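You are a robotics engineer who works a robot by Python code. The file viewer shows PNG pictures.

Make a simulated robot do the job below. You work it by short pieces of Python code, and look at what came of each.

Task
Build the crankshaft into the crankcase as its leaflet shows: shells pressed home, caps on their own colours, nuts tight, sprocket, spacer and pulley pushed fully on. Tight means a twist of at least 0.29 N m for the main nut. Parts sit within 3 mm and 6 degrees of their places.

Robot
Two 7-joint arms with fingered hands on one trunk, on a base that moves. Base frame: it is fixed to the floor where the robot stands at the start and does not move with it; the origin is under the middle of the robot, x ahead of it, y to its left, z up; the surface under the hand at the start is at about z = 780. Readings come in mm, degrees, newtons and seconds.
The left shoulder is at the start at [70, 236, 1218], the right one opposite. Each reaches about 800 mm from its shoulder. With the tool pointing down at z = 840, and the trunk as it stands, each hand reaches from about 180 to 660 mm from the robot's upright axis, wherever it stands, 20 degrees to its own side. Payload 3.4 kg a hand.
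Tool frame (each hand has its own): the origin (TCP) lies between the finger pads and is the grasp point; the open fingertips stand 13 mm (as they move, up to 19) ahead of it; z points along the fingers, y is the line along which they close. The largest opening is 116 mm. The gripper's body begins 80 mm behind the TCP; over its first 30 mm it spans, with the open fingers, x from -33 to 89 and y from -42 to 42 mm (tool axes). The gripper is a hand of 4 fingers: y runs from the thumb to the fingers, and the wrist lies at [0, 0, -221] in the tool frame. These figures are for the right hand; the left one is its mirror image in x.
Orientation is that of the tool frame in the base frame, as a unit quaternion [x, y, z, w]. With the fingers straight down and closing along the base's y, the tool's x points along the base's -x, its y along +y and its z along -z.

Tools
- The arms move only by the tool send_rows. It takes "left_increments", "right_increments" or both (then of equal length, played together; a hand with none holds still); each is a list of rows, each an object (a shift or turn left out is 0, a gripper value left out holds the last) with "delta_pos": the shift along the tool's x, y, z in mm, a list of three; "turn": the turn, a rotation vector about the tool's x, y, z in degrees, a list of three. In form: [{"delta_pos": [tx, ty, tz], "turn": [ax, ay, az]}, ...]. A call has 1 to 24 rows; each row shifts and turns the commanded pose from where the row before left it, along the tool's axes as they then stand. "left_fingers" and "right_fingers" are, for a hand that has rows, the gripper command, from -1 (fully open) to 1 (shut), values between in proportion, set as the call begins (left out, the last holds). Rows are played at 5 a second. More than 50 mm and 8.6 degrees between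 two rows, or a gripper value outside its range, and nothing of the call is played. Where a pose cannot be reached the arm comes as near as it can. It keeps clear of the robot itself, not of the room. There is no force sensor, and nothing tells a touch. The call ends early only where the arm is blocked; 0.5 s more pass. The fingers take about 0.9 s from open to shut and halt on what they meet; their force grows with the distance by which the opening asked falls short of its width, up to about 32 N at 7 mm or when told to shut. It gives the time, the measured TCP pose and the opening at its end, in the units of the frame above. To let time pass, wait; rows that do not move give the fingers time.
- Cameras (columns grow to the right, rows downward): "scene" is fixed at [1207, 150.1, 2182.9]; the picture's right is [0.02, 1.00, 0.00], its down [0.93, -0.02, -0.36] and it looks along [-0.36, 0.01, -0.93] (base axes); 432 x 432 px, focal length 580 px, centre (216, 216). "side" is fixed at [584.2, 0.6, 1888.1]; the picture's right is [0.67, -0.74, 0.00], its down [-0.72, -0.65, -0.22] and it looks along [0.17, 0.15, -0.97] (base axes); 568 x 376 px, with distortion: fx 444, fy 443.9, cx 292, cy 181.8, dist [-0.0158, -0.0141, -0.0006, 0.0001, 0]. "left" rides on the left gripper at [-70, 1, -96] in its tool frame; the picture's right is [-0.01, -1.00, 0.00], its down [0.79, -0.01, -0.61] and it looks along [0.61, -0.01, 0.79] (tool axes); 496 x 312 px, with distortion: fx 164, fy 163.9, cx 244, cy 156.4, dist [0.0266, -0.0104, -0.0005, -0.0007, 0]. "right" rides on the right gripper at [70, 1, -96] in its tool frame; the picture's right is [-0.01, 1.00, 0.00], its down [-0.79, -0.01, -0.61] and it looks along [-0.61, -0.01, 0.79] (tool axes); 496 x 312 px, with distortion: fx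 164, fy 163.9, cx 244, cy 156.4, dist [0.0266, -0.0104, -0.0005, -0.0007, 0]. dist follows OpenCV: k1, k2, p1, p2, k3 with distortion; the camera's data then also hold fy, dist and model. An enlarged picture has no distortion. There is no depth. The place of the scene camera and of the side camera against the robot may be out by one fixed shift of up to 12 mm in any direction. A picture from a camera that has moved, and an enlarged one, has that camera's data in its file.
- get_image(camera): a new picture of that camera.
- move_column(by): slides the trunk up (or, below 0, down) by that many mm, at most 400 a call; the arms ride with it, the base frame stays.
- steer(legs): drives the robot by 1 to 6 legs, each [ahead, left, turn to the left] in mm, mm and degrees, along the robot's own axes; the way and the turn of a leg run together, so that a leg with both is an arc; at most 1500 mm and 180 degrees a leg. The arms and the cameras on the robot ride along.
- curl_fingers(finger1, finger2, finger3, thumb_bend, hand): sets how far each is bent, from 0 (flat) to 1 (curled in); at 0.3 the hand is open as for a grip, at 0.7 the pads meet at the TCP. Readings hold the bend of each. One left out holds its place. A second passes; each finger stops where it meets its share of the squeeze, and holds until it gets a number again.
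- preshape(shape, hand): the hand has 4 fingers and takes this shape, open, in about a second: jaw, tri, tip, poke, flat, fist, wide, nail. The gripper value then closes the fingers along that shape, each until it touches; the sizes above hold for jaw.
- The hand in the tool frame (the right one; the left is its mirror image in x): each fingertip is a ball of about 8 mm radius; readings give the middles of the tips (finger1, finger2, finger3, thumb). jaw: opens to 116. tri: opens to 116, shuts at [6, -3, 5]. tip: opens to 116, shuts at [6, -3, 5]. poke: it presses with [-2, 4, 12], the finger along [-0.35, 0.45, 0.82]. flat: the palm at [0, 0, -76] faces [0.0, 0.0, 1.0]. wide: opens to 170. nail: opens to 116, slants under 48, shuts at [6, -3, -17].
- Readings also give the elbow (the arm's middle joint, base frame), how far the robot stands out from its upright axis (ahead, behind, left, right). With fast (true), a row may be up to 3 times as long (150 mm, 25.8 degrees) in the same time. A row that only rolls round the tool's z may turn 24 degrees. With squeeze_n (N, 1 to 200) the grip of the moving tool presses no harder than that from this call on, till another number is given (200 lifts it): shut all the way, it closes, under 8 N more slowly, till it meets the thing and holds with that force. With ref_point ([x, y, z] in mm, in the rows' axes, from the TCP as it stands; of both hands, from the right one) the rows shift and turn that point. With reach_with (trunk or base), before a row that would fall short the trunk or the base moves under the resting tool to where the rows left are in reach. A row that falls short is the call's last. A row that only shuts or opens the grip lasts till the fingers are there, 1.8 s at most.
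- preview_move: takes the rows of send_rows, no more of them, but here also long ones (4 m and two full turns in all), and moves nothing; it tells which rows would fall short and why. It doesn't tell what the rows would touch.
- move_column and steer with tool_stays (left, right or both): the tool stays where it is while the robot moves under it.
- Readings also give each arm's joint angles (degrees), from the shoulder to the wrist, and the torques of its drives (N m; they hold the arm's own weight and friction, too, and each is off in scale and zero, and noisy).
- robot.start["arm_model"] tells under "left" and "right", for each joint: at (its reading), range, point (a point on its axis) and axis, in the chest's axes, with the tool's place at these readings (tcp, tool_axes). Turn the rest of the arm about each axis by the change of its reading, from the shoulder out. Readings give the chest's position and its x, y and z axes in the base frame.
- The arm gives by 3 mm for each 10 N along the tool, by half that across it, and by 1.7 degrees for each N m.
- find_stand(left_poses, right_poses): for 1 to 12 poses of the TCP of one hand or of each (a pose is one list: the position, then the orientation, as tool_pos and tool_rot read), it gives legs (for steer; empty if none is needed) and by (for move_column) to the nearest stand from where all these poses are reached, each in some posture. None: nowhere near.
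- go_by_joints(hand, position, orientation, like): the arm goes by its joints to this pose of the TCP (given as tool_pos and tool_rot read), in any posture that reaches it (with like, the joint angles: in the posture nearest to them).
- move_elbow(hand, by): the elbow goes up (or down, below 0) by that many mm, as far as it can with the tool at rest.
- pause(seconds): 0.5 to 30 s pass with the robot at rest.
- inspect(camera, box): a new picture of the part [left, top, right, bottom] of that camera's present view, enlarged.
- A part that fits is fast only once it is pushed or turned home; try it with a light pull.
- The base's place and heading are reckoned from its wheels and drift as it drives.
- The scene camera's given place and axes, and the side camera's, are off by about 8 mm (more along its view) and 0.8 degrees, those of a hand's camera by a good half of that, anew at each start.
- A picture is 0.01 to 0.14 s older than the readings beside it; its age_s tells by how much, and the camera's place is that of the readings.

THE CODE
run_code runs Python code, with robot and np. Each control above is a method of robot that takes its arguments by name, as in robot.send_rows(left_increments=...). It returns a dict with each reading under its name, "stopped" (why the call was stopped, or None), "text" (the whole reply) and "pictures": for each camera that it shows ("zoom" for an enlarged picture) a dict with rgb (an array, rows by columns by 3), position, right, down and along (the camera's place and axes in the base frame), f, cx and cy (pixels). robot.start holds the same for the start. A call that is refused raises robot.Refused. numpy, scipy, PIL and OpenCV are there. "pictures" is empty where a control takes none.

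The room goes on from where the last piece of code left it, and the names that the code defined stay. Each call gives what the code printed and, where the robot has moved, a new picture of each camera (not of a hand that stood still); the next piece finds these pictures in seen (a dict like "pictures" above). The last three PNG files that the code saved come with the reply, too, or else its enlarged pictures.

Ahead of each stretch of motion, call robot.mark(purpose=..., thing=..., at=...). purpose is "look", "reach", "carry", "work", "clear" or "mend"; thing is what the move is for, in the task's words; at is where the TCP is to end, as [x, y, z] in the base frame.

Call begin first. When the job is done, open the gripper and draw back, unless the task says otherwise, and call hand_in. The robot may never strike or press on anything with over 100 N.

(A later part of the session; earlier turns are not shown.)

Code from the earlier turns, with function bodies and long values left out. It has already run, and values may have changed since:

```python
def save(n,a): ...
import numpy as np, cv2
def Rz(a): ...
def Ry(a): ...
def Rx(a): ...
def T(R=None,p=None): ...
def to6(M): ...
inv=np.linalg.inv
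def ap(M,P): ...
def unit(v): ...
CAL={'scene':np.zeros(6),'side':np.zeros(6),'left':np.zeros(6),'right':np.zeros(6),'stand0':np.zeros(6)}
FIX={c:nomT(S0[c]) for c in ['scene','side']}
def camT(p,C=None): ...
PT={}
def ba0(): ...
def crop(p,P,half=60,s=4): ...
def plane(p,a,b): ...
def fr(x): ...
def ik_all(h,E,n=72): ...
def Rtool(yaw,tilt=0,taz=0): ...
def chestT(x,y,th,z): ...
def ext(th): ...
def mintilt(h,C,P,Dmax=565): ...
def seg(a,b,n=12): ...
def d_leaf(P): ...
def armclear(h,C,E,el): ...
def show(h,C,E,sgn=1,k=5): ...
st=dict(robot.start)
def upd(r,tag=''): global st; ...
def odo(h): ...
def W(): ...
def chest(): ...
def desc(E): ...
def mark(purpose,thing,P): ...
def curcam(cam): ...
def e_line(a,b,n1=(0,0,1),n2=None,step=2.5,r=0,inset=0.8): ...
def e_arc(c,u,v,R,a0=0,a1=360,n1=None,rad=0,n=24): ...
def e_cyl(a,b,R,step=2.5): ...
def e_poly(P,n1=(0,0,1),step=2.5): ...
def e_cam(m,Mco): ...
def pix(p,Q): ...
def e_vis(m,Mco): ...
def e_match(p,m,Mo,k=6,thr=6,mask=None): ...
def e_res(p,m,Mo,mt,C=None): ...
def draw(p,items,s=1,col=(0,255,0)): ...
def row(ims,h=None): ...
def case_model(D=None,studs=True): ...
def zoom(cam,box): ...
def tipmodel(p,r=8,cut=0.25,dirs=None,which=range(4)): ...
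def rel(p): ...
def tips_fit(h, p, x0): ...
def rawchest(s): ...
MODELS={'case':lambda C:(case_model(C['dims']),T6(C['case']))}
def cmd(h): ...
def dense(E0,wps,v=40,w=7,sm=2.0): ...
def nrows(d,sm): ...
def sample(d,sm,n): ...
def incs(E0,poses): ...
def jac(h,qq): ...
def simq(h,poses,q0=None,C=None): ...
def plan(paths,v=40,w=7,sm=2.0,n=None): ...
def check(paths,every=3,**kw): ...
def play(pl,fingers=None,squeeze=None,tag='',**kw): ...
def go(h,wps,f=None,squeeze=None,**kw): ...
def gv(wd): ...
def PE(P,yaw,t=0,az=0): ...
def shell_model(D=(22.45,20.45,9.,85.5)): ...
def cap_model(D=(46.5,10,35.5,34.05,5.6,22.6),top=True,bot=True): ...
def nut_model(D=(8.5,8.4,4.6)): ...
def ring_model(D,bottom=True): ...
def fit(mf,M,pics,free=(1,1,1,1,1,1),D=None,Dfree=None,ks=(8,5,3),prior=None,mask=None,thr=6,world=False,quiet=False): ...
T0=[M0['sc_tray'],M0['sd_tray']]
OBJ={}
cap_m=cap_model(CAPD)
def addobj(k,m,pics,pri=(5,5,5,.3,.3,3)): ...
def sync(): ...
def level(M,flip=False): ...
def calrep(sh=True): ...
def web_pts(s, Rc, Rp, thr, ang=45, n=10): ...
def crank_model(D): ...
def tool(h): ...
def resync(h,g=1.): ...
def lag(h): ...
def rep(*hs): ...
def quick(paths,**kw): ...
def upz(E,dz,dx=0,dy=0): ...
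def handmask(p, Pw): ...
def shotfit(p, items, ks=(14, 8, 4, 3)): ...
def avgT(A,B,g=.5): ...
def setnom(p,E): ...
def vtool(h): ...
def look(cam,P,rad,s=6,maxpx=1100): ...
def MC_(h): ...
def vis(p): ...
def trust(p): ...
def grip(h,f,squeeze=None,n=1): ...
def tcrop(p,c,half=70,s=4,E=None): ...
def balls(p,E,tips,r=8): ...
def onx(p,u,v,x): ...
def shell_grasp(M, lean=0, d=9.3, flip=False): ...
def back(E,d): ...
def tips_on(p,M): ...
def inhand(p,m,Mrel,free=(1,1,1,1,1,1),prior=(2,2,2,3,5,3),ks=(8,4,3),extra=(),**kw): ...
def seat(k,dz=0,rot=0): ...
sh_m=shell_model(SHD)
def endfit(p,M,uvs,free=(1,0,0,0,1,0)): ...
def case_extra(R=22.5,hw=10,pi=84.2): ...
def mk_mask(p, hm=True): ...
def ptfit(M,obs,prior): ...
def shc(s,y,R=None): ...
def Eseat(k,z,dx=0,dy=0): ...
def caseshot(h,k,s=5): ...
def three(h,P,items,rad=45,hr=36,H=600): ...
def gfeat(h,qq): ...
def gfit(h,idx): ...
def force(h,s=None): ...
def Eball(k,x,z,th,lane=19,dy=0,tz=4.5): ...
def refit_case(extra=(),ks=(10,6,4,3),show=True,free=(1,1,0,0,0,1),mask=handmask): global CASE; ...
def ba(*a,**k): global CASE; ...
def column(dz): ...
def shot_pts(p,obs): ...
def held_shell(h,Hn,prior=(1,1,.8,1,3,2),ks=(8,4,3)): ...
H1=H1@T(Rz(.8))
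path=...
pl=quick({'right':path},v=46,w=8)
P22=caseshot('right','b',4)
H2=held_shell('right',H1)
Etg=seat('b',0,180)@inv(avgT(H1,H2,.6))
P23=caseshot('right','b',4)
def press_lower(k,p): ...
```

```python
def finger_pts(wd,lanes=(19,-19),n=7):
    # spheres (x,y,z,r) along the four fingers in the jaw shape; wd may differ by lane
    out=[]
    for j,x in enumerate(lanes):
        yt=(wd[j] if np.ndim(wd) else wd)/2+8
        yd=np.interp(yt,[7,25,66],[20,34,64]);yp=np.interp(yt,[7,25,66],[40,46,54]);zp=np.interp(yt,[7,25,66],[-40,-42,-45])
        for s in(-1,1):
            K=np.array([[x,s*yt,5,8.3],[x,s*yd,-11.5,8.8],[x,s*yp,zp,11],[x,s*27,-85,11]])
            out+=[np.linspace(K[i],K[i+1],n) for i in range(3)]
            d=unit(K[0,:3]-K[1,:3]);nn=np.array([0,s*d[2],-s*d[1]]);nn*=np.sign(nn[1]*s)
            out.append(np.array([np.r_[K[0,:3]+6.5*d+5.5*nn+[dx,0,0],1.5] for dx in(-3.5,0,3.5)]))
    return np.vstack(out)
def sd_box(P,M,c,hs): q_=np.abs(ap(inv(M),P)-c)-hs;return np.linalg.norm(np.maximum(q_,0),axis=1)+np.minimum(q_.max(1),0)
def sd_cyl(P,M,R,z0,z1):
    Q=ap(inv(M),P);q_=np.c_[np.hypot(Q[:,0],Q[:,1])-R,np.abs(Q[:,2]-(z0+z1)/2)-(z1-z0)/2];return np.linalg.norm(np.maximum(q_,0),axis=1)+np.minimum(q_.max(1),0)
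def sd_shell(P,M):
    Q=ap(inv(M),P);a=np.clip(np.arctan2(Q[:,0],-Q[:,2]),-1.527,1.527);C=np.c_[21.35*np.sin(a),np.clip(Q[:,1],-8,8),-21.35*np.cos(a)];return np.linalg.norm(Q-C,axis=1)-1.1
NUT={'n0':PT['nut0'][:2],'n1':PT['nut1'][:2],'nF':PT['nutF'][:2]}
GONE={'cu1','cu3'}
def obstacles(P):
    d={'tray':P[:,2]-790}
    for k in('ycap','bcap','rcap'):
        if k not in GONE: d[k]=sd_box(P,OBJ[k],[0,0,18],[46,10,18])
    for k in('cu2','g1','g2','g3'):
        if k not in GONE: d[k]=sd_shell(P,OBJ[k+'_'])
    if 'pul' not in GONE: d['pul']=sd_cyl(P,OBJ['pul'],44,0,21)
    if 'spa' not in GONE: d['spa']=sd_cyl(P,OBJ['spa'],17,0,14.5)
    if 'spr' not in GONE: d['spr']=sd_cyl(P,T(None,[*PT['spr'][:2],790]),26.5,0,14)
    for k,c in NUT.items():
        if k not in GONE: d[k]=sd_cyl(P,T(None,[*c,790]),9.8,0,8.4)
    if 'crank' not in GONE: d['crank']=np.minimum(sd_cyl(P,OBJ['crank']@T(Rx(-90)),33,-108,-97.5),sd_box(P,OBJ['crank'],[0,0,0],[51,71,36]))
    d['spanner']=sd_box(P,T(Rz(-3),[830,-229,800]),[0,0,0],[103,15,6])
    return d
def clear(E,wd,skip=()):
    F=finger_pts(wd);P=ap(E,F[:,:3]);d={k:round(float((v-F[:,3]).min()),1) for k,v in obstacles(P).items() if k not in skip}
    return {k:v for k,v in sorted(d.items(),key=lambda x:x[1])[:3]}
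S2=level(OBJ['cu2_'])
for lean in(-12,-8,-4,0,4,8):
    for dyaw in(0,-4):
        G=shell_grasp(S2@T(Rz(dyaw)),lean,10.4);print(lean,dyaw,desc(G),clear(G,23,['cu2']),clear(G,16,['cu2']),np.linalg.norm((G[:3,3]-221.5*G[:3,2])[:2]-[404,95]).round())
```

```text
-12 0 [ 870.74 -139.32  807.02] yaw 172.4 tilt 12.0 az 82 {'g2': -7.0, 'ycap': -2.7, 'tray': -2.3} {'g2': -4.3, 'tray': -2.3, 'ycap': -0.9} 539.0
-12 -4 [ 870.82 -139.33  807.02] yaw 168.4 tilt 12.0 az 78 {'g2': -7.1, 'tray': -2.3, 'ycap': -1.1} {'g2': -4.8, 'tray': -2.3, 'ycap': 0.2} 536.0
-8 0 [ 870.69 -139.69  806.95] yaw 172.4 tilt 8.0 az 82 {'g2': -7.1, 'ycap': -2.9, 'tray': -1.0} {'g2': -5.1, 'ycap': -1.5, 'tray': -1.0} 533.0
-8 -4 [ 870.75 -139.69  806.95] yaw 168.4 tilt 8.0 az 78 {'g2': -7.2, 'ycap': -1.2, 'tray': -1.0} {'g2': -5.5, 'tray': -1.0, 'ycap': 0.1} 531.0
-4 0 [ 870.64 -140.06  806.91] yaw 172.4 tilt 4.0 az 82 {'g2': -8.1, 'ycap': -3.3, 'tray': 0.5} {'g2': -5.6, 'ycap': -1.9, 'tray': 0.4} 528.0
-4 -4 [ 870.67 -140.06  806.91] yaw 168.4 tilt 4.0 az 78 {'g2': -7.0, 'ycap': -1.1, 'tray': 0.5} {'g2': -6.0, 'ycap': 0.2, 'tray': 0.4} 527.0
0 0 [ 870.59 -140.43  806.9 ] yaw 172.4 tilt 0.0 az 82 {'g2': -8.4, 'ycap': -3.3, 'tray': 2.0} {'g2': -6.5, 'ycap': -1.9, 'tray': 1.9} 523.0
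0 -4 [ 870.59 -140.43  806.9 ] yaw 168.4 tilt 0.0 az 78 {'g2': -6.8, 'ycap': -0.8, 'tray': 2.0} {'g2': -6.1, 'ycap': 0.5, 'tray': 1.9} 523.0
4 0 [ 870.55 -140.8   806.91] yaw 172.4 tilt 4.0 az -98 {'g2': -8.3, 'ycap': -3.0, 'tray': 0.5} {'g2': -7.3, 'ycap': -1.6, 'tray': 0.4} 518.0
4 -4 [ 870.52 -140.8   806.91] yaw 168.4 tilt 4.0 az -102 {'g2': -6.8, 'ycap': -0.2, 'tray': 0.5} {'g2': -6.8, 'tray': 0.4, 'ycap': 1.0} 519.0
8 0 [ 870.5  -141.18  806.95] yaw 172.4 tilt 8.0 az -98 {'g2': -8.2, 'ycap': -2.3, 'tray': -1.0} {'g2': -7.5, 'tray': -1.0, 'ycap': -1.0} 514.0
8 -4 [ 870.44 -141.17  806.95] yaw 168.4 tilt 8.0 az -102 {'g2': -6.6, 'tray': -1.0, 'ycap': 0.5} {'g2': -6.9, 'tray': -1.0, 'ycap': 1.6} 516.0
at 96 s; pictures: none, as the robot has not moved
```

```python
def lane_grasp(M,ang,lean,lane=-19,R=21.6,flip=False):
    a=np.radians(ang);P=[R*np.sin(a),0,-R*np.cos(a)]
    return M@T(Ry(lean),P)@T(Ry(180) if not flip else Rx(180))@T(None,[-lane,0,-5])
for lean in(4,8,12,16,20):
    G=lane_grasp(S2,-56,lean);print(lean,desc(G),clear(G,24,['cu2']),clear(G,[0,16],['cu2']),np.linalg.norm((G[:3,3]-221.5*G[:3,2])[:2]-[404,95]).round())
for sh in[(5,-18),(4,-22),(6,-14)]:
    M=T(None,[*sh,0])@S2
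    for lean in(0,4): print(sh,lean,clear(shell_grasp(M,lean,10.4),23,['cu2']))
def gate(pl):
    ok=True
    for h,ps in pl.items():
        inc=incs(cmd(h),ps if len(ps)<=24 else [ps[i] for i in np.linspace(0,len(ps)-1,24).round().astype(int)])
        t=robot.preview_move(**{h+'_increments':inc})['text'].split('\n')[0]
        if 'every row is in reach' not in t: print(h,t);ok=False
    return ok
G=lane_grasp(S2,-56,12)
resync('right')
pl=quick({'right':[upz(cmd('right'),30),PE((720,360,1050),240),PE((840,80,1080),205,4,-90),upz(back(G,85),193)]},v=46);print(gate(pl))
```

```text
4 [ 865.76 -176.62  806.53] yaw 172.4 tilt 4.0 az -98 {'tray': 0.1, 'ycap': 1.7, 'spanner': 10.0} {'tray': 0.0, 'ycap': 2.4, 'spanner': 10.9} 530.0
8 [ 865.83 -176.14  807.82] yaw 172.4 tilt 8.0 az -98 {'tray': -0.1, 'ycap': -0.1, 'spanner': 10.3} {'tray': -0.1, 'ycap': 0.5, 'spanner': 11.3} 524.0
12 [ 865.9  -175.57  809.06] yaw 172.4 tilt 12.0 az -98 {'ycap': -1.8, 'tray': -0.2, 'spanner': 10.9} {'ycap': -1.4, 'tray': -0.3, 'spanner': 11.8} 519.0
16 [ 865.99 -174.92  810.26] yaw 172.4 tilt 16.0 az -98 {'ycap': -3.5, 'tray': -0.3, 'spanner': 12.0} {'ycap': -3.2, 'tray': -0.4, 'spanner': 12.9} 515.0
20 [ 866.09 -174.18  811.42] yaw 172.4 tilt 20.0 az -98 {'ycap': -5.2, 'tray': -0.4, 'spanner': 12.8} {'ycap': -4.8, 'tray': -0.4, 'spanner': 13.8} 510.0
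(5, -18) 0 {'ycap': 1.3, 'tray': 2.0, 'g2': 7.1}
(5, -18) 4 {'ycap': 0.4, 'tray': 0.5, 'g2': 7.5}
(4, -22) 0 {'ycap': 0.7, 'tray': 2.0, 'g2': 11.0}
(4, -22) 4 {'ycap': -0.0, 'tray': 0.5, 'g2': 11.5}
(6, -14) 0 {'ycap': 1.8, 'tray': 2.0, 'g2': 3.1}
(6, -14) 4 {'tray': 0.5, 'ycap': 0.9, 'g2': 3.5}
right 20 rows; min leaf 169 max err 0.0 end [  22  113 -101   62  -31   50    1] [ 634.  -35. 1472.] margin [ 63  27  46  43  32  21 144]
True
at 96 s; pictures: scene, side
```

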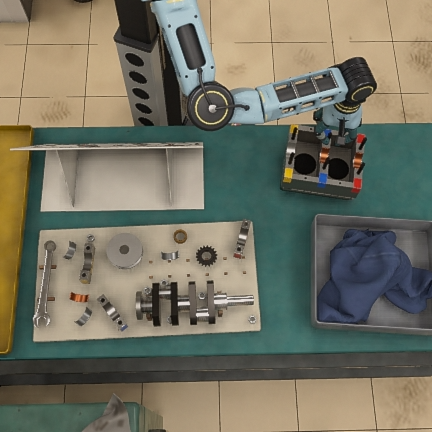

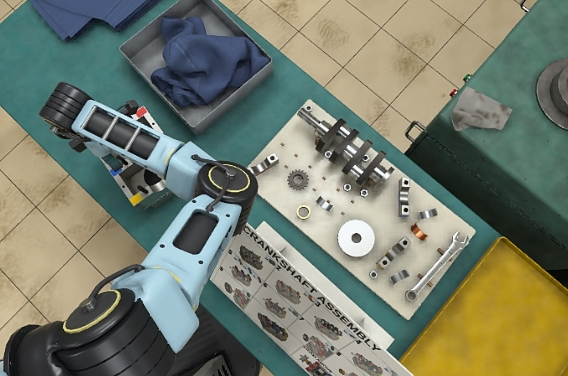

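```python
G=lane_grasp(S2,-68,5);print(desc(G),clear(G,23,['cu2']))
mark('reach','copper bearing shell',G[:3,3])
pl=quick({'right':[upz(cmd('right'),30),PE((720,360,1050),240),PE((840,80,1080),205,2,-90),upz(back(G,75),190)]},v=46)
assert gate(pl)
play(pl,{'right':gv(23)},3);rep('right')
C=T(None,[0,0,-190])@chest();e=ap(inv(chest()),ap(W(),st['right_elbow']));print('after lowering',armclear('right',C,upz(tool('right'),-190),e))
s=simq('right',[back(G,d) for d in(60,45,30,15,0)],C=C);print([(round(x[2],1),round(x[3])) for x in s],s[-1][:2])
```

```text
[ 865.5  -178.61  810.85] yaw 172.4 tilt 5.0 az -98 {'tray': 4.0, 'ycap': 4.3, 'spanner': 8.1}
right 20 rows; min leaf 170 max err 0.0 end [  34  111 -114   55  -20   52  -10] [ 629.  -50. 1454.] margin [ 64  27  33  43  32  21 145]
right [ 867.47 -172.47 1072.77] yaw 172.6 tilt 4.8 az -100 w 22.2 q [  32  111 -114   55  -17   52  -12] elbow [ 633.  -46. 1454.] leaf 286 lag [-0.06 -1.14  2.79 -0.23 -0.2  -0.24] t 101.6 cz 1399.1
after lowering 196.70864523995843
[(np.float64(0.0), 190), (np.float64(0.0), 181), (np.float64(0.0), 171), (np.float64(0.0), 161), (np.float64(0.0), 151)] (array([  42.67,   96.02, -139.83,   43.78,    2.82,   48.99,  -20.27]), array([ 650.43,  -29.73, 1200.99]))
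at 102 s; pictures: scene, right, side, 825_zoom.png
```

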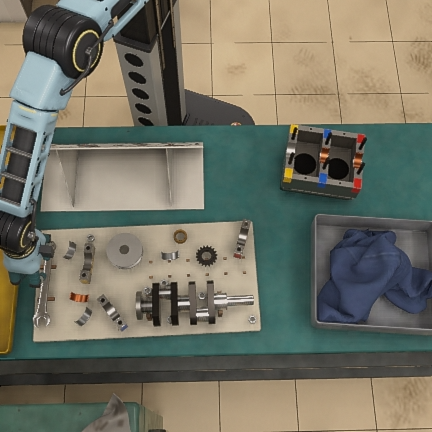

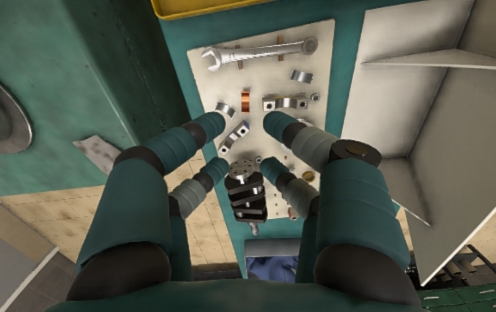

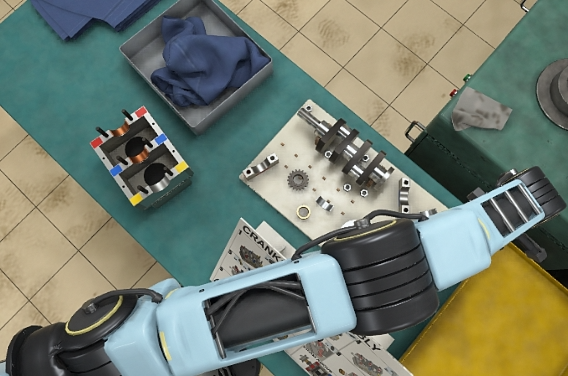

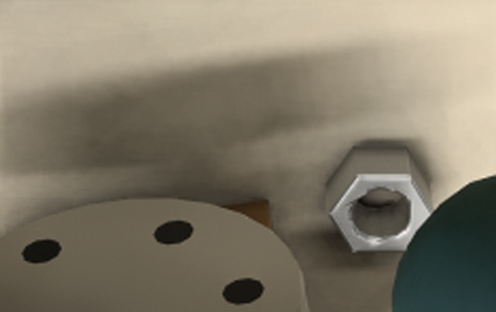

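```python
resync('right',.7);column(-190)
go('right',[(back(G,28),15)],sm=1);rep('right')
def tray_items(): 
    l=[(cap_m,OBJ[k]) for k in('ycap','bcap','rcap') if k not in GONE]+[(sh_m,OBJ[k+'_']) for k in('cu2','g1','g2','g3') if k not in GONE]
    if 'pul' not in GONE: l.append(MODELS['pul'](CAL))
    return l
def trayshot(P,rad=70,items=None,ks=(22,12,6,4,3),h='right',init=None):
    p=look(h,P,rad,5,1300)
    if init is not None: CAL[p['shot']]=to6(inv(camT({**p,'shot':None}))@init@MC_(h))
    shotfit(p,items or tray_items(),ks);print(desc(vis(p)),'cmd',desc(cmd(h)));return p
P25=trayshot(S2[:3,3]+[0,15,0],80)
save('a.png',draw(P25,tray_items()))
```

```text
right [ 865.24 -176.86  837.52] yaw 172.0 tilt 5.1 az -97 w 22.2 q [  41  103 -128   49  -11   49  -15] elbow [ 644.  -42. 1229.] leaf 170 lag [0.63 0.49 1.28 0.07 0.11 0.37] t 106.3 cz 1210.4
shot [-3.55  0.52 -2.05  0.06  0.92  0.18] 292 0.52
[ 866.8  -177.87  839.5 ] yaw 172.4 tilt 5.2 az -106 cmd [ 865.82 -176.19  838.74] yaw 172.4 tilt 5.0 az -98
at 106 s; pictures: scene, right, left, side, a.png
```

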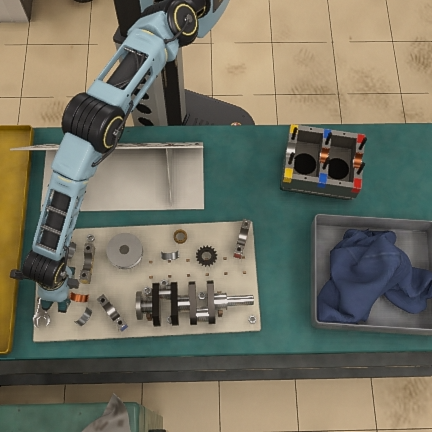

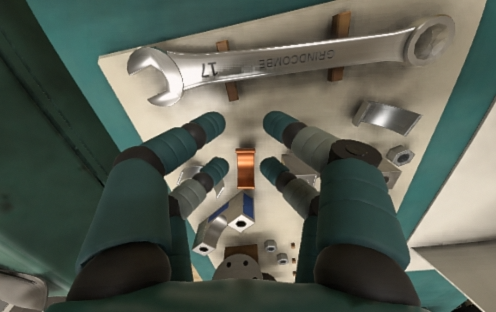

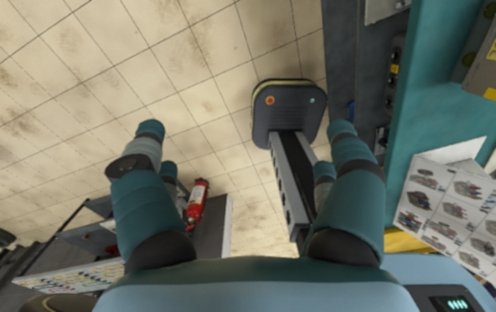

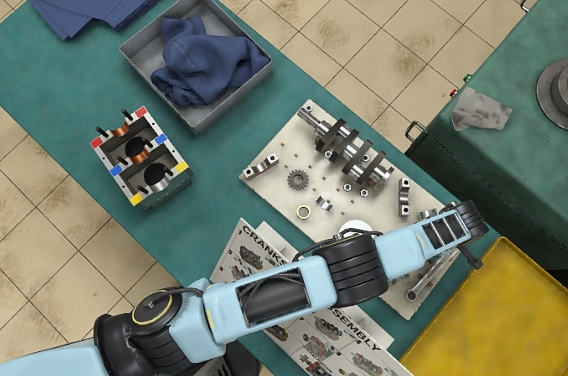

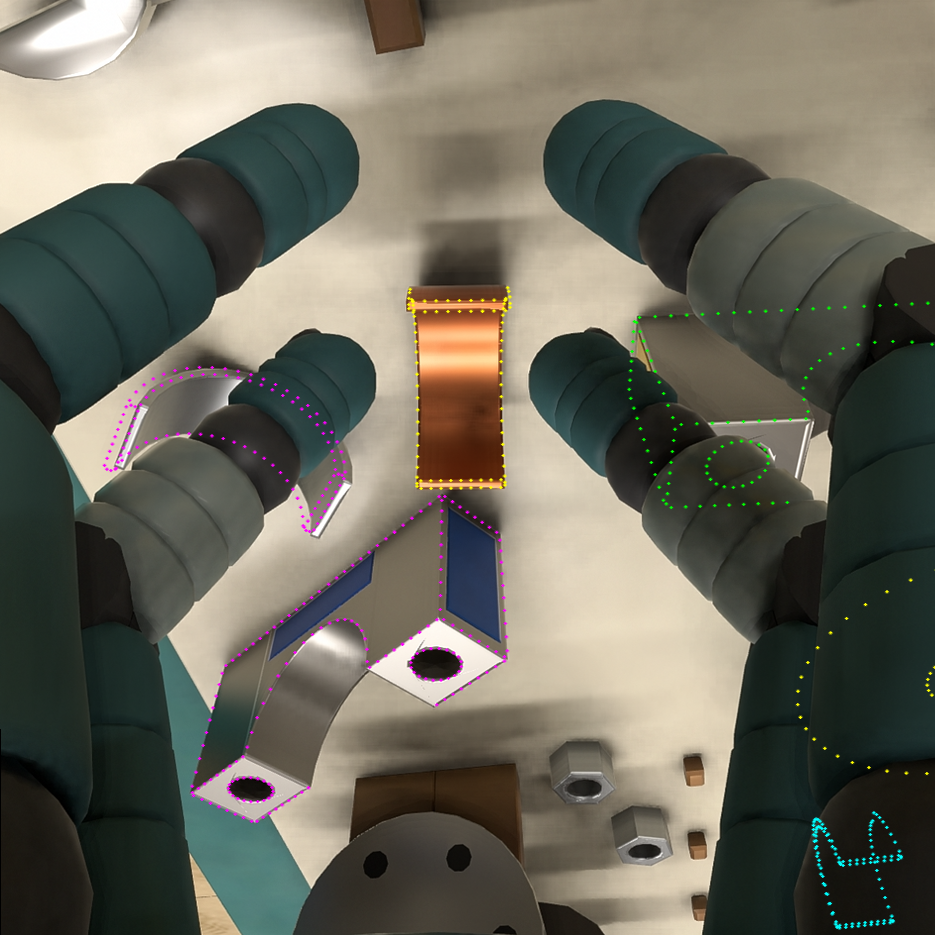

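```python
its=[(cap_m,OBJ['bcap']),(cap_m,OBJ['ycap']),(sh_m,OBJ['cu2_'])]
CAL[P25['shot']]=np.zeros(6);shotfit(P25,its,(16,8,4,3));print(desc(vis(P25)))
OBJ['g2_']=fit(sh_m,T(None,[-1.6,1.2,0])@OBJ['g2_'],[P25]+T0,(1,1,0,0,1,1),ks=(4,3,2),prior=[2,2,1,1,2,2]);print(to6(OBJ['g2_']))
trust(P25)
go('right',[(back(G,10),10),(G,5)],sm=1)
P26=trayshot(S2[:3,3]+[0,15,0],80,its,(12,6,4,3),init=cmd('right'))
t=ap(inv(S2)@vis(P26),[[-19,0,5]])[0];print(t,np.hypot(t[0],t[2]))
save('a.png',draw(crop(P26,S2[:3,3],170,2),[(sh_m,S2),balls(P26,vis(P26),P26['tips'])]))
```

```text
shot [-2.05  0.75 -0.87  0.04  0.43  0.08] 257 0.39
[ 866.42 -176.93  838.63] yaw 172.2 tilt 5.2 az -101
  fit [-0.04 -0.06  2.16 -0.43] sd [0.05 0.05 0.38 0.17] n [75, 99, 109] med [0.55, 0.32, 0.38]
[ 918.61 -128.5   812.3    -0.07   -0.24  -35.66]
shot [-1.41 -0.79  0.49 -0.22  0.35  0.08] 244 0.57
[ 865.46 -179.45  809.12] yaw 172.5 tilt 4.7 az -98 cmd [ 865.5  -178.61  810.85] yaw 172.4 tilt 5.0 az -98
[-20.83  -0.04  -9.72] 22.98784016600057
at 108 s; pictures: scene, right, side, a.png
```

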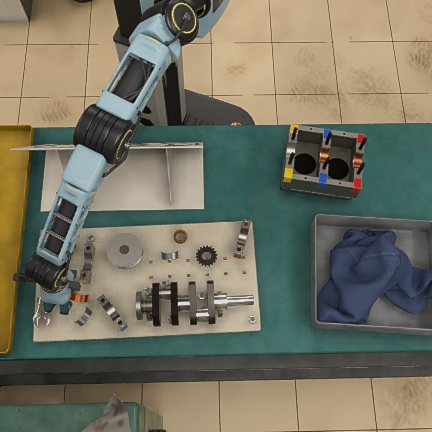

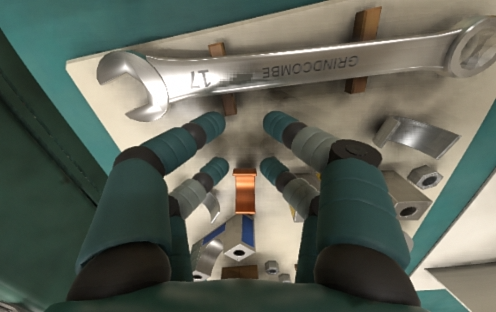

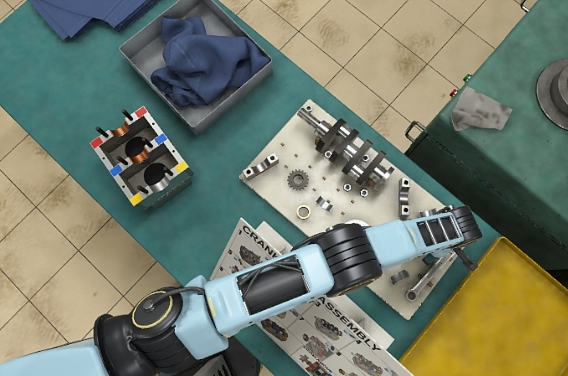

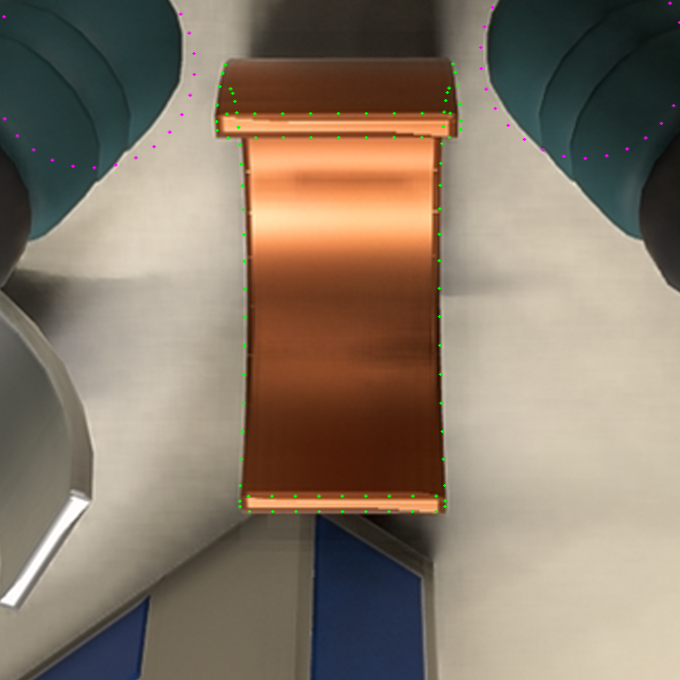

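```python
trust(P26);G=lane_grasp(S2,-64,5,R=21.6)
go('right',[(G,1)],sm=0.5)
grip('right',1,3);print(st['right_fingertips'],st['right_grip_width'])
Hn=inv(G)@S2
mark('carry','copper bearing shell',seat('y',10)[:3,3])
go('right',[(upz(G,12,4,-18),8)],sm=1);rep('right');print(st['right_fingertips'])
p=look('right',ap(tool('right')@Hn,[0,0,-8]),40,6,700);ps=[look('scene',tool('right')[:3,3]+[0,30,0],60),p]
save('a.png',row([draw(q,[(sh_m,tool('right')@Hn)],2) for q in ps],560))
```

```text
[[19.1, 5.5, 3.6], [-19.4, 15.6, 3.6], [-19.3, -15.7, 4.0], [17.7, -11.4, 5.0]] 7.4
right [ 868.67 -195.64  820.69] yaw 172.4 tilt 4.9 az -94 w 5.5 q [  34   91 -148   38   24   54  -29] elbow [ 653.  -22. 1187.] leaf 144 lag [-0.3   0.94  0.75  0.31 -0.11  0.03] t 115.2 cz 1209.5
[[19.1, 5.6, 3.2], [-19.4, 15.6, 3.6], [-18.6, -14.8, 4.6], [17.6, -7.7, 4.0]]
at 115 s; pictures: scene, right, side, a.png
```

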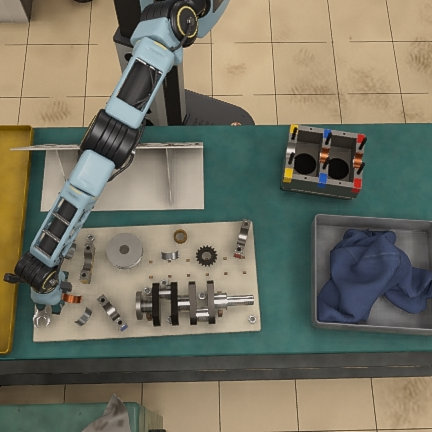

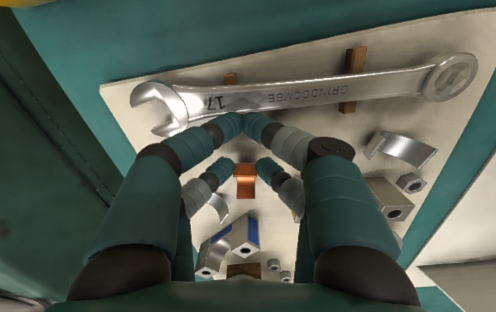

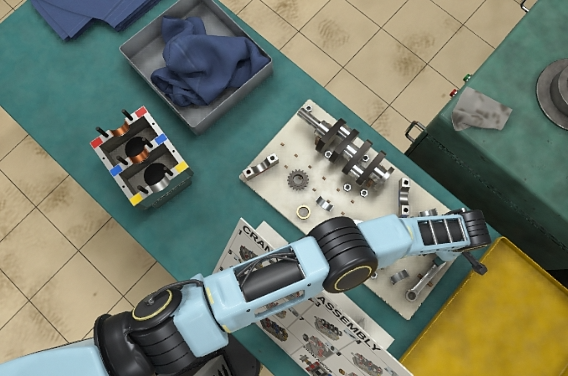

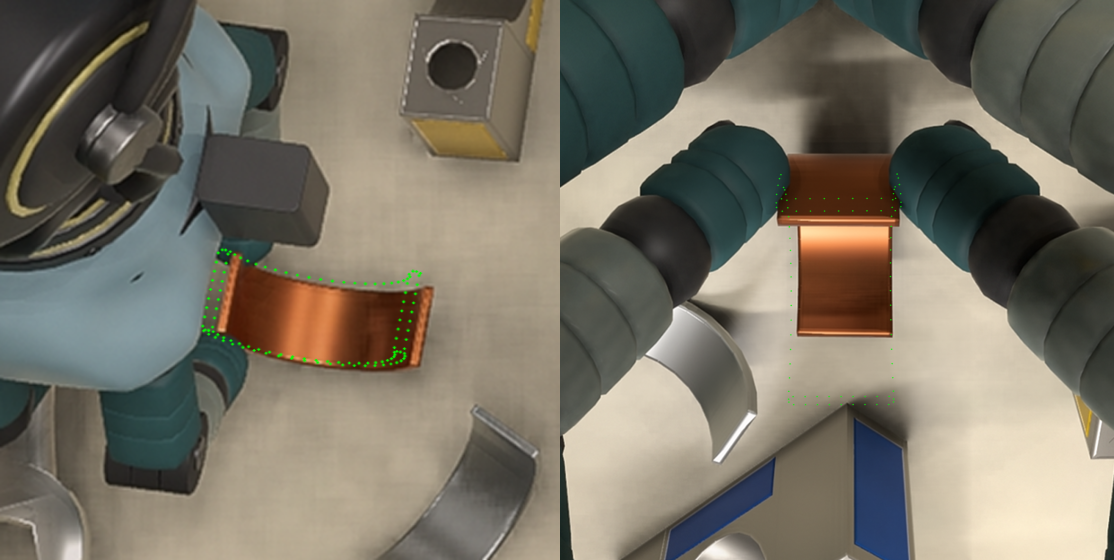

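```python
mark('carry','copper bearing shell',cmd('right')[:3,3]+[1,-2,-10])
go('right',[(upz(cmd('right'),-10,1,-2),4)],sm=1)
grip('right',gv(26),3);rep('right')
its=[(cap_m,OBJ['bcap']),(cap_m,OBJ['ycap']),(sh_m,OBJ['g2_'])]
P27=trayshot(S2[:3,3]+[0,0,0],80,its,(12,6,4,3),init=cmd('right'))
psn=look('scene',S2[:3,3]+[5,-20,0],45)
M=fit(sh_m,T(None,[5,-19,0])@S2,[psn,P27],(1,1,0,0,1,1),ks=(12,6,3,2),prior=[5,5,1,1,5,5]);print(to6(M))
save('a.png',row([draw(psn,[(sh_m,M)],2.5),draw(crop(P27,M[:3,3],150,2),[(sh_m,M)])],520))
```

```text
right [ 870.97 -198.75  814.65] yaw 172.5 tilt 5.3 az -92 w 25.8 q [  23   86 -148   33   36   57  -31] elbow [ 652.  -12. 1169.] leaf 129 lag [ 0.97 -0.48 -3.11  0.54  0.27 -0.09] t 118.1 cz 1210.6
shot [-0.14  0.84  1.35  0.36  0.11 -0.02] 108 0.65
[ 871.02 -197.95  813.58] yaw 172.6 tilt 5.7 az -93 cmd [ 870.58 -198.    811.47] yaw 172.4 tilt 5.0 az -98
  fit [-3.    0.4   7.13  1.31] sd [0.05 0.08 0.13 0.25] n [74, 59] med [0.77, 0.3]
[ 874.8  -162.35  812.3    -5.14    5.87   83.59]
at 118 s; pictures: scene, right, side, a.png
```

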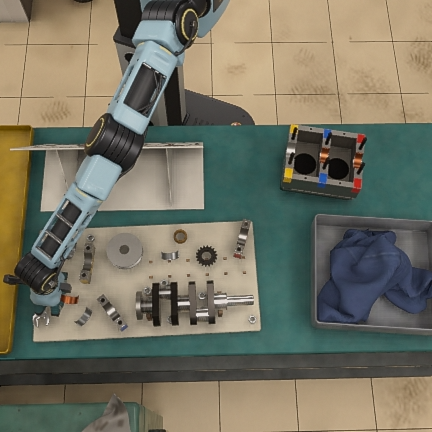

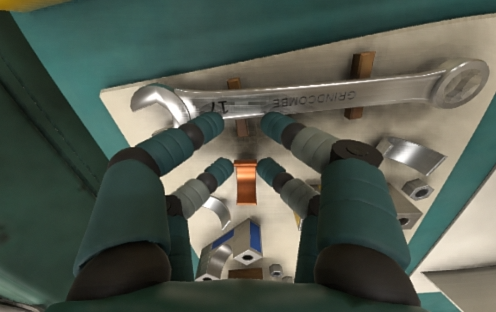

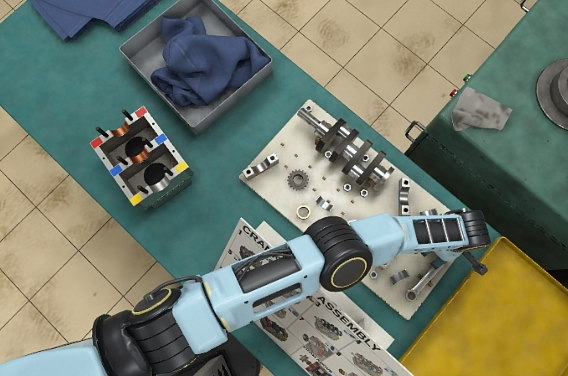

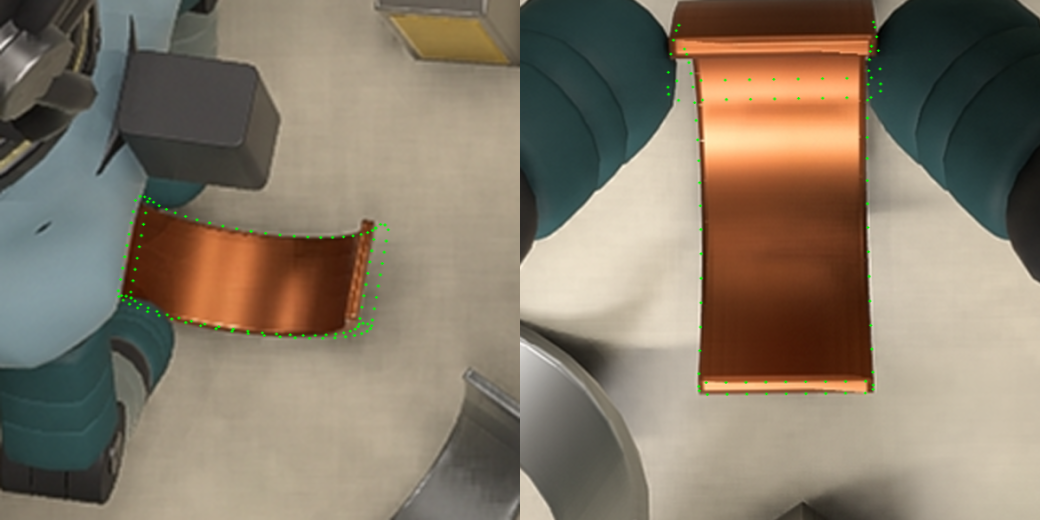

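```python
print(st['right_fingertips'],force('right'))
M=fit(sh_m,level(T(None,[-.3,-2.3,0])@M),[psn,P27],(1,1,0,0,1,1),ks=(8,4,3,2),prior=[3,3,1,1,1.5,3]);print(to6(M))
OBJ['cu2_']=M;S2=level(M)
G=shell_grasp(S2,0,10.6);print(desc(G),clear(G,24,['cu2']),np.linalg.norm(G[:3,3]-221.5*G[:3,2]-ap(chest(),[66.6,-236,0])))
save('a.png',row([draw(psn,[(sh_m,M)],2.5),draw(crop(P27,M[:3,3],150,2),[(sh_m,M)])],400))
```

```text
[[19.7, 17.2, 4.3], [-19.2, 17.6, 3.9], [-19.1, -16.3, 3.7], [19.6, -20.2, 4.1]] [ 0.18  1.47  6.26  0.24 -0.15 -0.02]
  fit [ 0.05 -0.08 -0.74 -0.11] sd [0.04 0.05 0.18 0.17] n [88, 60] med [0.39, 0.4]
[ 874.59 -164.61  812.3     0.54   -0.6    83.59]
[ 874.59 -164.61  806.7 ] yaw 173.6 tilt 0.0 az 84 {'ycap': 0.1, 'tray': 1.8, 'g2': 13.1} 568.714861450839
at 118 s; pictures: a.png
```

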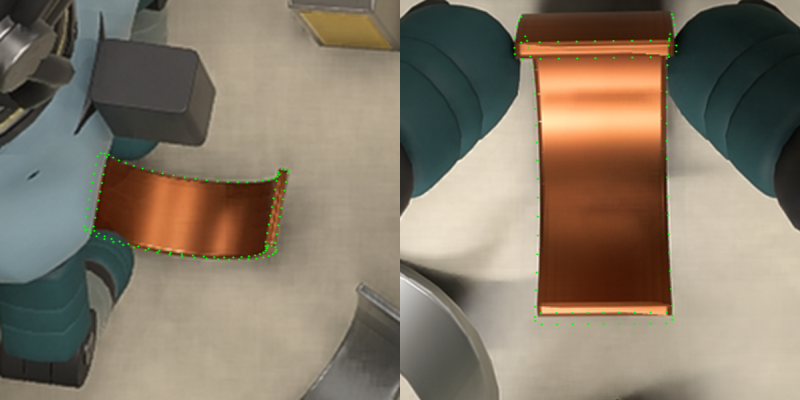

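```python
go('right',[(upz(cmd('right'),4,0,1),2)],gv(30),8,sm=1);rep('right');print(st['right_fingertips'],force('right'))
P27=trayshot(S2[:3,3]+[0,20,0],80,its,(8,6,4,3))
psn=look('scene',S2[:3,3],45)
M=fit(sh_m,S2,[psn,P27],(1,1,0,0,1,1),ks=(8,4,3,2),prior=[3,3,1,1,1.5,3]);print(to6(M))
save('a.png',row([draw(psn,[(sh_m,M)],2.5),draw(crop(P27,M[:3,3],150,2),[(sh_m,M)])],400))
```

```text
right [ 870.3  -196.67  815.47] yaw 172.4 tilt 5.1 az -94 w 26.2 q [  26   88 -147   35   32   56  -30] elbow [ 652.  -14. 1175.] leaf 134 lag [-0.3   0.32 -0.03  0.31  0.05 -0.01] t 120.0 cz 1210.7
[[19.7, 17.2, 4.3], [-18.7, 15.2, 3.3], [-18.2, -16.7, 3.7], [19.5, -18.6, 3.7]] [-0.35  0.16 -0.43 -0.02  0.19  0.01]
shot [-0.5   0.06  0.12  0.13  0.07 -0.  ] 217 0.52
[ 870.65 -196.82  815.28] yaw 172.5 tilt 5.2 az -95 cmd [ 870.58 -197.    815.47] yaw 172.4 tilt 5.0 az -98
  fit [ 0.32 -0.1  -0.54 -0.35] sd [0.05 0.03 0.16 0.1 ] n [78, 84] med [0.72, 0.27]
[ 874.72 -164.3   812.3     0.39   -0.44   83.24]
at 120 s; pictures: scene, side, a.png
```

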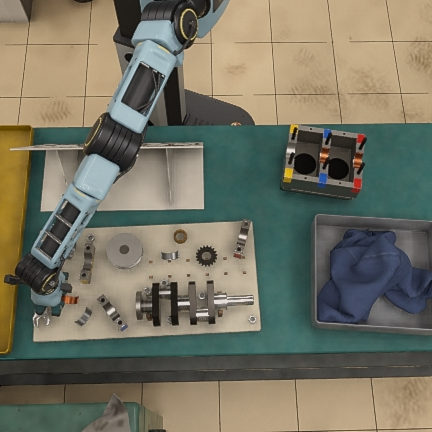

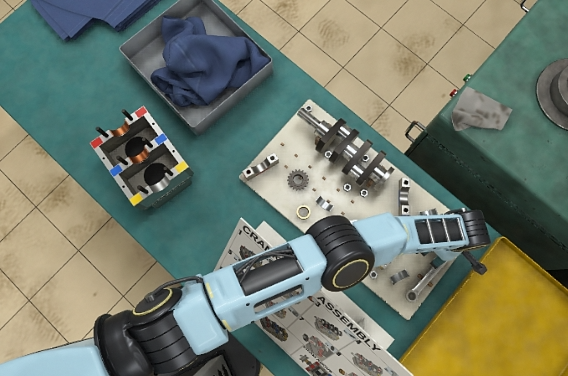

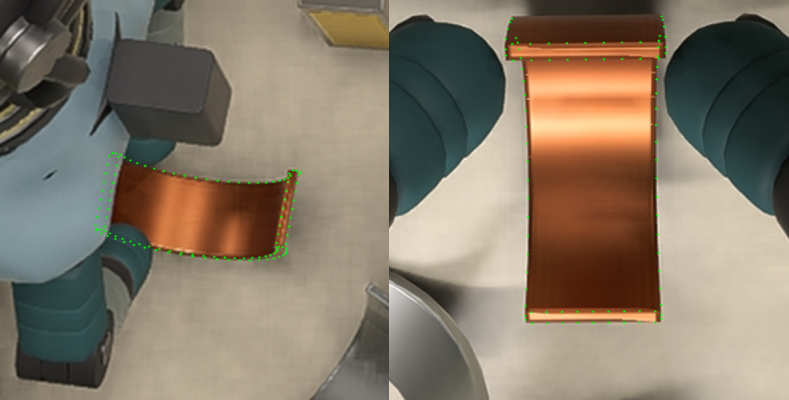

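```python
go('right',[(upz(cmd('right'),8,1,8),4)],gv(50),30,sm=1);rep('right');print(st['right_fingertips'],st['right_bend'])
```

```text
right [ 870.47 -187.32  823.29] yaw 172.4 tilt 5.0 az -94 w 50.5 q [  33   94 -139   40   14   52  -25] elbow [ 649.  -22. 1198.] leaf 150 lag [-1.54  1.33  0.05  0.27 -0.01  0.  ] t 121.4 cz 1210.7
[[18.5, 33.0, 4.6], [-19.2, 32.8, 4.8], [-19.2, -32.7, 5.4], [19.5, -34.6, 5.4]] [0.53, 0.53, 0.53, 0.52]
at 121 s; pictures: scene, right, side, 905_zoom.png
```

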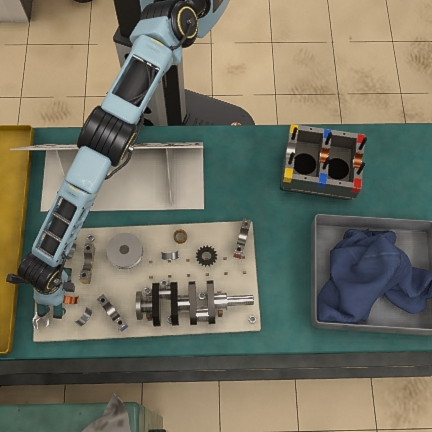

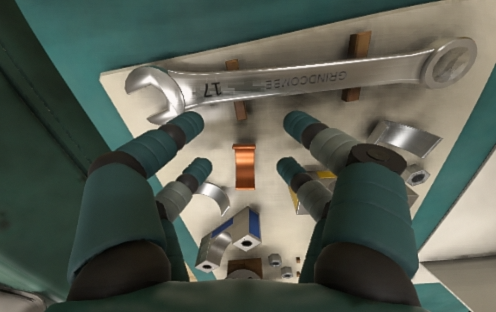

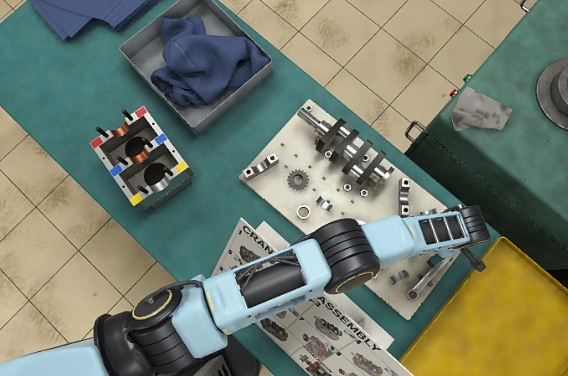

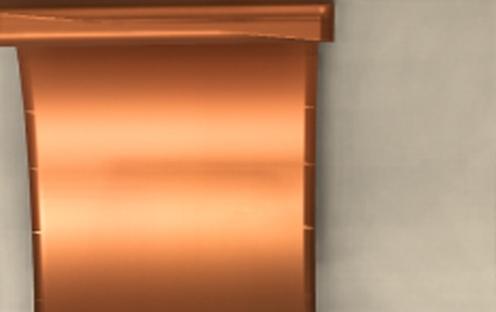

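```python
OBJ['cu2_']=M;S2=level(M)
G=shell_grasp(S2@T(Rz(-1.5)),0,10.6);print(desc(G),clear(G,23,['cu2']))
mark('reach','copper bearing shell',G[:3,3])
pl=plan({'right':[(upz(G,17,0,-14),4,2),(upz(G,15),5,2)]},sm=1);assert gate(pl);play(pl,{'right':gv(23)},30);print(st['right_fingertips'],st['right_grip_width'])
its=[(cap_m,OBJ['bcap']),(cap_m,OBJ['ycap']),(sh_m,OBJ['g2_']),(sh_m,M)]
P28=trayshot(S2[:3,3]+[0,20,0],80,its,(12,6,4,3));trust(P28)
go('right',[(G,5)],sm=1);rep('right')
P29=trayshot(S2[:3,3]+[0,20,0],80,its,(12,6,4,3),init=cmd('right'))
def lanes_on(p,M,lanes=(19,-19)):
    t=ap(inv(M)@vis(p),[[x,0,5] for x in lanes]);print(np.c_[t,np.hypot(t[:,0],t[:,2])])
lanes_on(P29,S2);print(force('right'))
save('a.png',draw(crop(P29,S2[:3,3],190,1.6),[(sh_m,M),balls(P29,vis(P29),P29['tips'])]))
```

```text
[ 874.72 -164.3   806.7 ] yaw 171.7 tilt 0.0 az 82 {'ycap': 1.1, 'tray': 1.8, 'g2': 13.3}
[[19.6, 19.6, 5.1], [-18.8, 19.3, 4.8], [-19.3, -18.8, 4.7], [18.9, -20.4, 4.4]] 22.0
shot [-0.58 -0.55  0.16  0.18  0.21  0.07] 329 0.51
[ 874.81 -162.02  822.28] yaw 171.9 tilt 0.4 az -77 cmd [ 874.72 -164.3   821.7 ] yaw 171.7 tilt 0.0 az 82
right [ 875.34 -164.64  805.93] yaw 171.4 tilt 0.3 az 78 w 22.0 q [  20   87 -137   34   33   57  -30] elbow [ 654.  -13. 1175.] leaf 134 lag [ 0.25 -0.66  0.77  0.02 -0.28  0.35] t 124.7 cz 1213.2
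shot [-0.34  0.25 -0.69  0.09  0.12  0.06] 307 0.49
[ 875.37 -165.02  806.53] yaw 171.4 tilt 0.2 az 112 cmd [ 874.72 -164.3   806.7 ] yaw 171.7 tilt 0.0 az 82
[[-19.61  -0.12 -10.83  22.4 ]
 [ 18.37  -1.32 -10.71  21.27]]
[-0.11 -0.3   0.01 -0.04 -0.03  0.02]
at 125 s; pictures: scene, right, side, a.png
```

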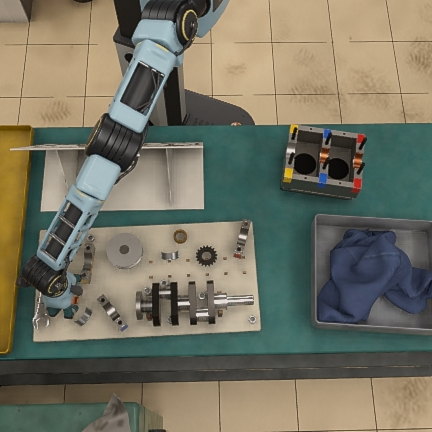

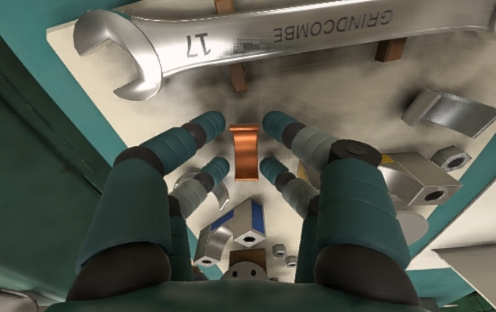

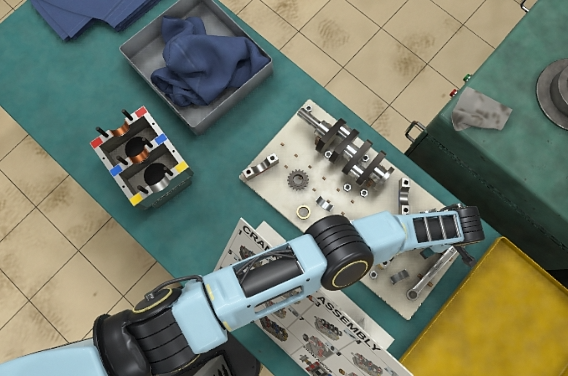

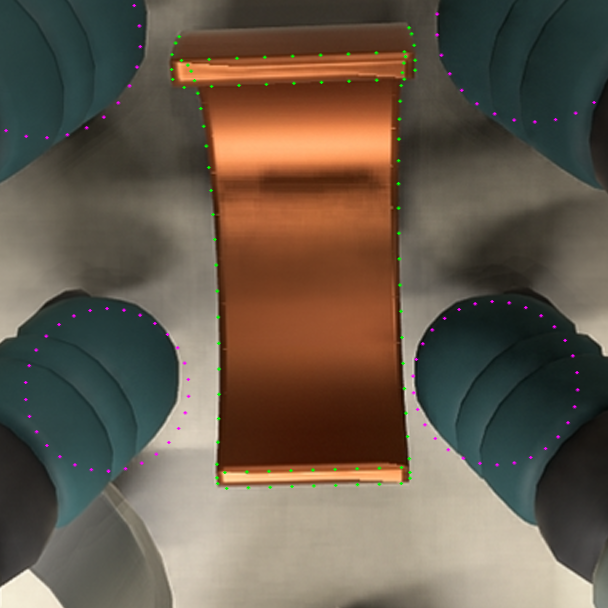

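```python
trust(P29);G=shell_grasp(S2@T(Rz(-1.5),[.2,0,0]),0,10.5)
go('right',[(G,1)],sm=0.5)
grip('right',1,2);print(st['right_fingertips'],st['right_grip_width'])
Hn=inv(G)@S2@T(Rz(-1.5))
mark('carry','copper bearing shell',seat('y',4)[:3,3])
column(120);H1=held_shell('right',Hn);rep('right')
Etg=seat('y',0,180)@inv(H1);print(desc(Etg));resync('right',.7)
path=[PE((840,0,965),195),PE((760,200,995),225),PE((640,345,1005),250),(upz(Etg,100),35),(upz(Etg,74),15)]
pl=quick({'right':path},v=46,w=8)
if abs(st['right_grip_width']-16)<2.5 and gate(pl):
    play(pl);rep('right');P30=caseshot('right','y',4);H2=held_shell('right',H1);GONE.add('cu2')
```

```text
[[19.1, 16.1, 4.9], [-18.9, 16.0, 5.0], [-19.1, -15.6, 5.5], [18.6, -15.4, 5.3]] 12.3
  fit [ 0.67  0.02 -0.88  1.64 -0.01 -0.94] sd [0.24 0.1  0.35 0.31 0.32 0.18] n [57] med [0.19]
change [ 0.67  0.02 -0.88  1.64 -0.01 -0.94] tips [-19.47  -9.61  18.53  -9.63] radial [21.71 20.88]
right [ 875.1  -165.2   925.74] yaw 171.8 tilt 0.4 az -24 w 12.8 q [  19   88 -132   36   29   55  -30] elbow [ 653.  -14. 1297.] leaf 235 lag [ 0.46 -0.36  0.89  0.24  0.1  -0.04] t 128.6 cz 1331.8
[534.24 379.62 895.46] yaw 260.7 tilt 1.6 az 80
right 20 rows; min leaf 151 max err 0.0 end [-54 146  15 120 -84  31  51] [ 615.  228. 1446.] margin [ 12   1  20  22  80  64 121]
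at 129 s; pictures: scene, right, left, side, c.png
```

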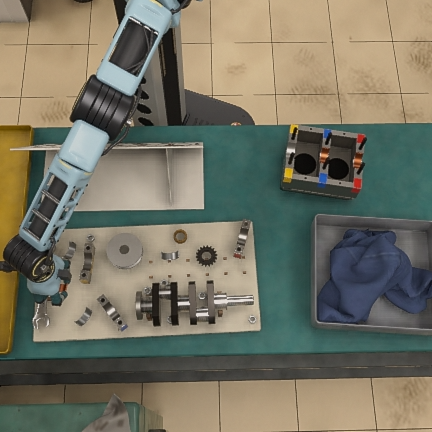

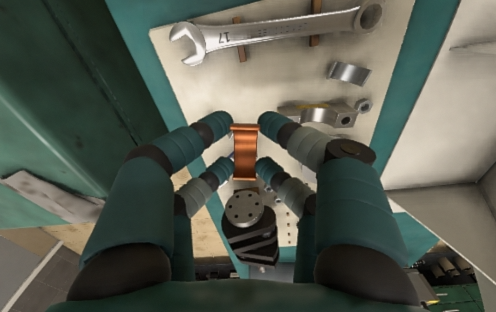

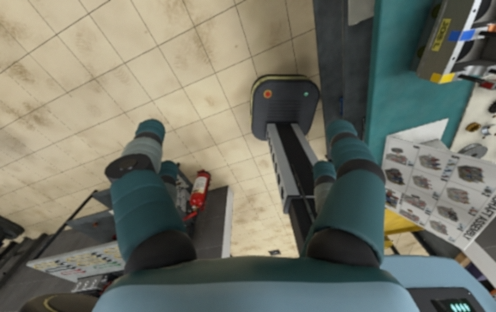

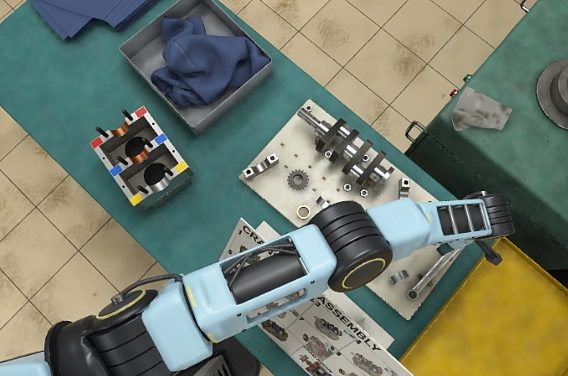

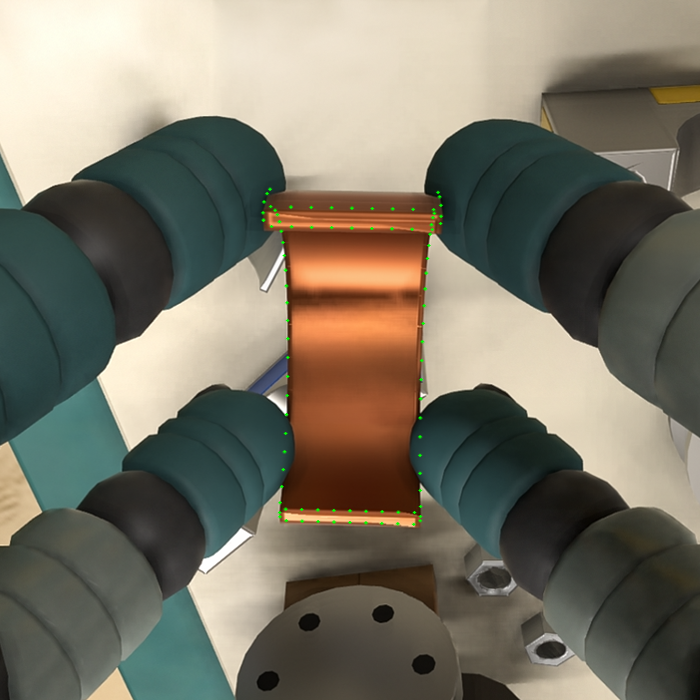

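```python
assert gate(pl)
play(pl);rep('right');P30=caseshot('right','y',4);H2=held_shell('right',H1);GONE.add('cu2')
```

```text
right [531.62 382.85 970.7 ] yaw 260.7 tilt 1.7 az 70 w 12.8 q [-56 139  20 121 -90  38  52] elbow [ 633.  212. 1429.] leaf 231 lag [-3.1  -2.8  -1.16  0.06  0.31 -0.04] t 133.7 cz 1333.3
shot [-0.48  1.19  0.12  0.06  0.07  0.11] 158 0.33
[530.77 383.32 971.26] yaw 260.7 tilt 1.6 az 67 cmd [534.24 379.62 969.46] yaw 260.7 tilt 1.6 az 80
  fit [ 0.03 -0.08 -0.1  -0.31  0.17 -0.32] sd [0.26 0.12 0.39 0.37 0.37 0.25] n [56] med [0.38]
change [ 0.03 -0.08 -0.1  -0.31  0.17 -0.32] tips [-19.47  -9.57  18.52  -9.47] radial [21.7 20.8]
at 134 s; pictures: scene, right, side, c.png
```

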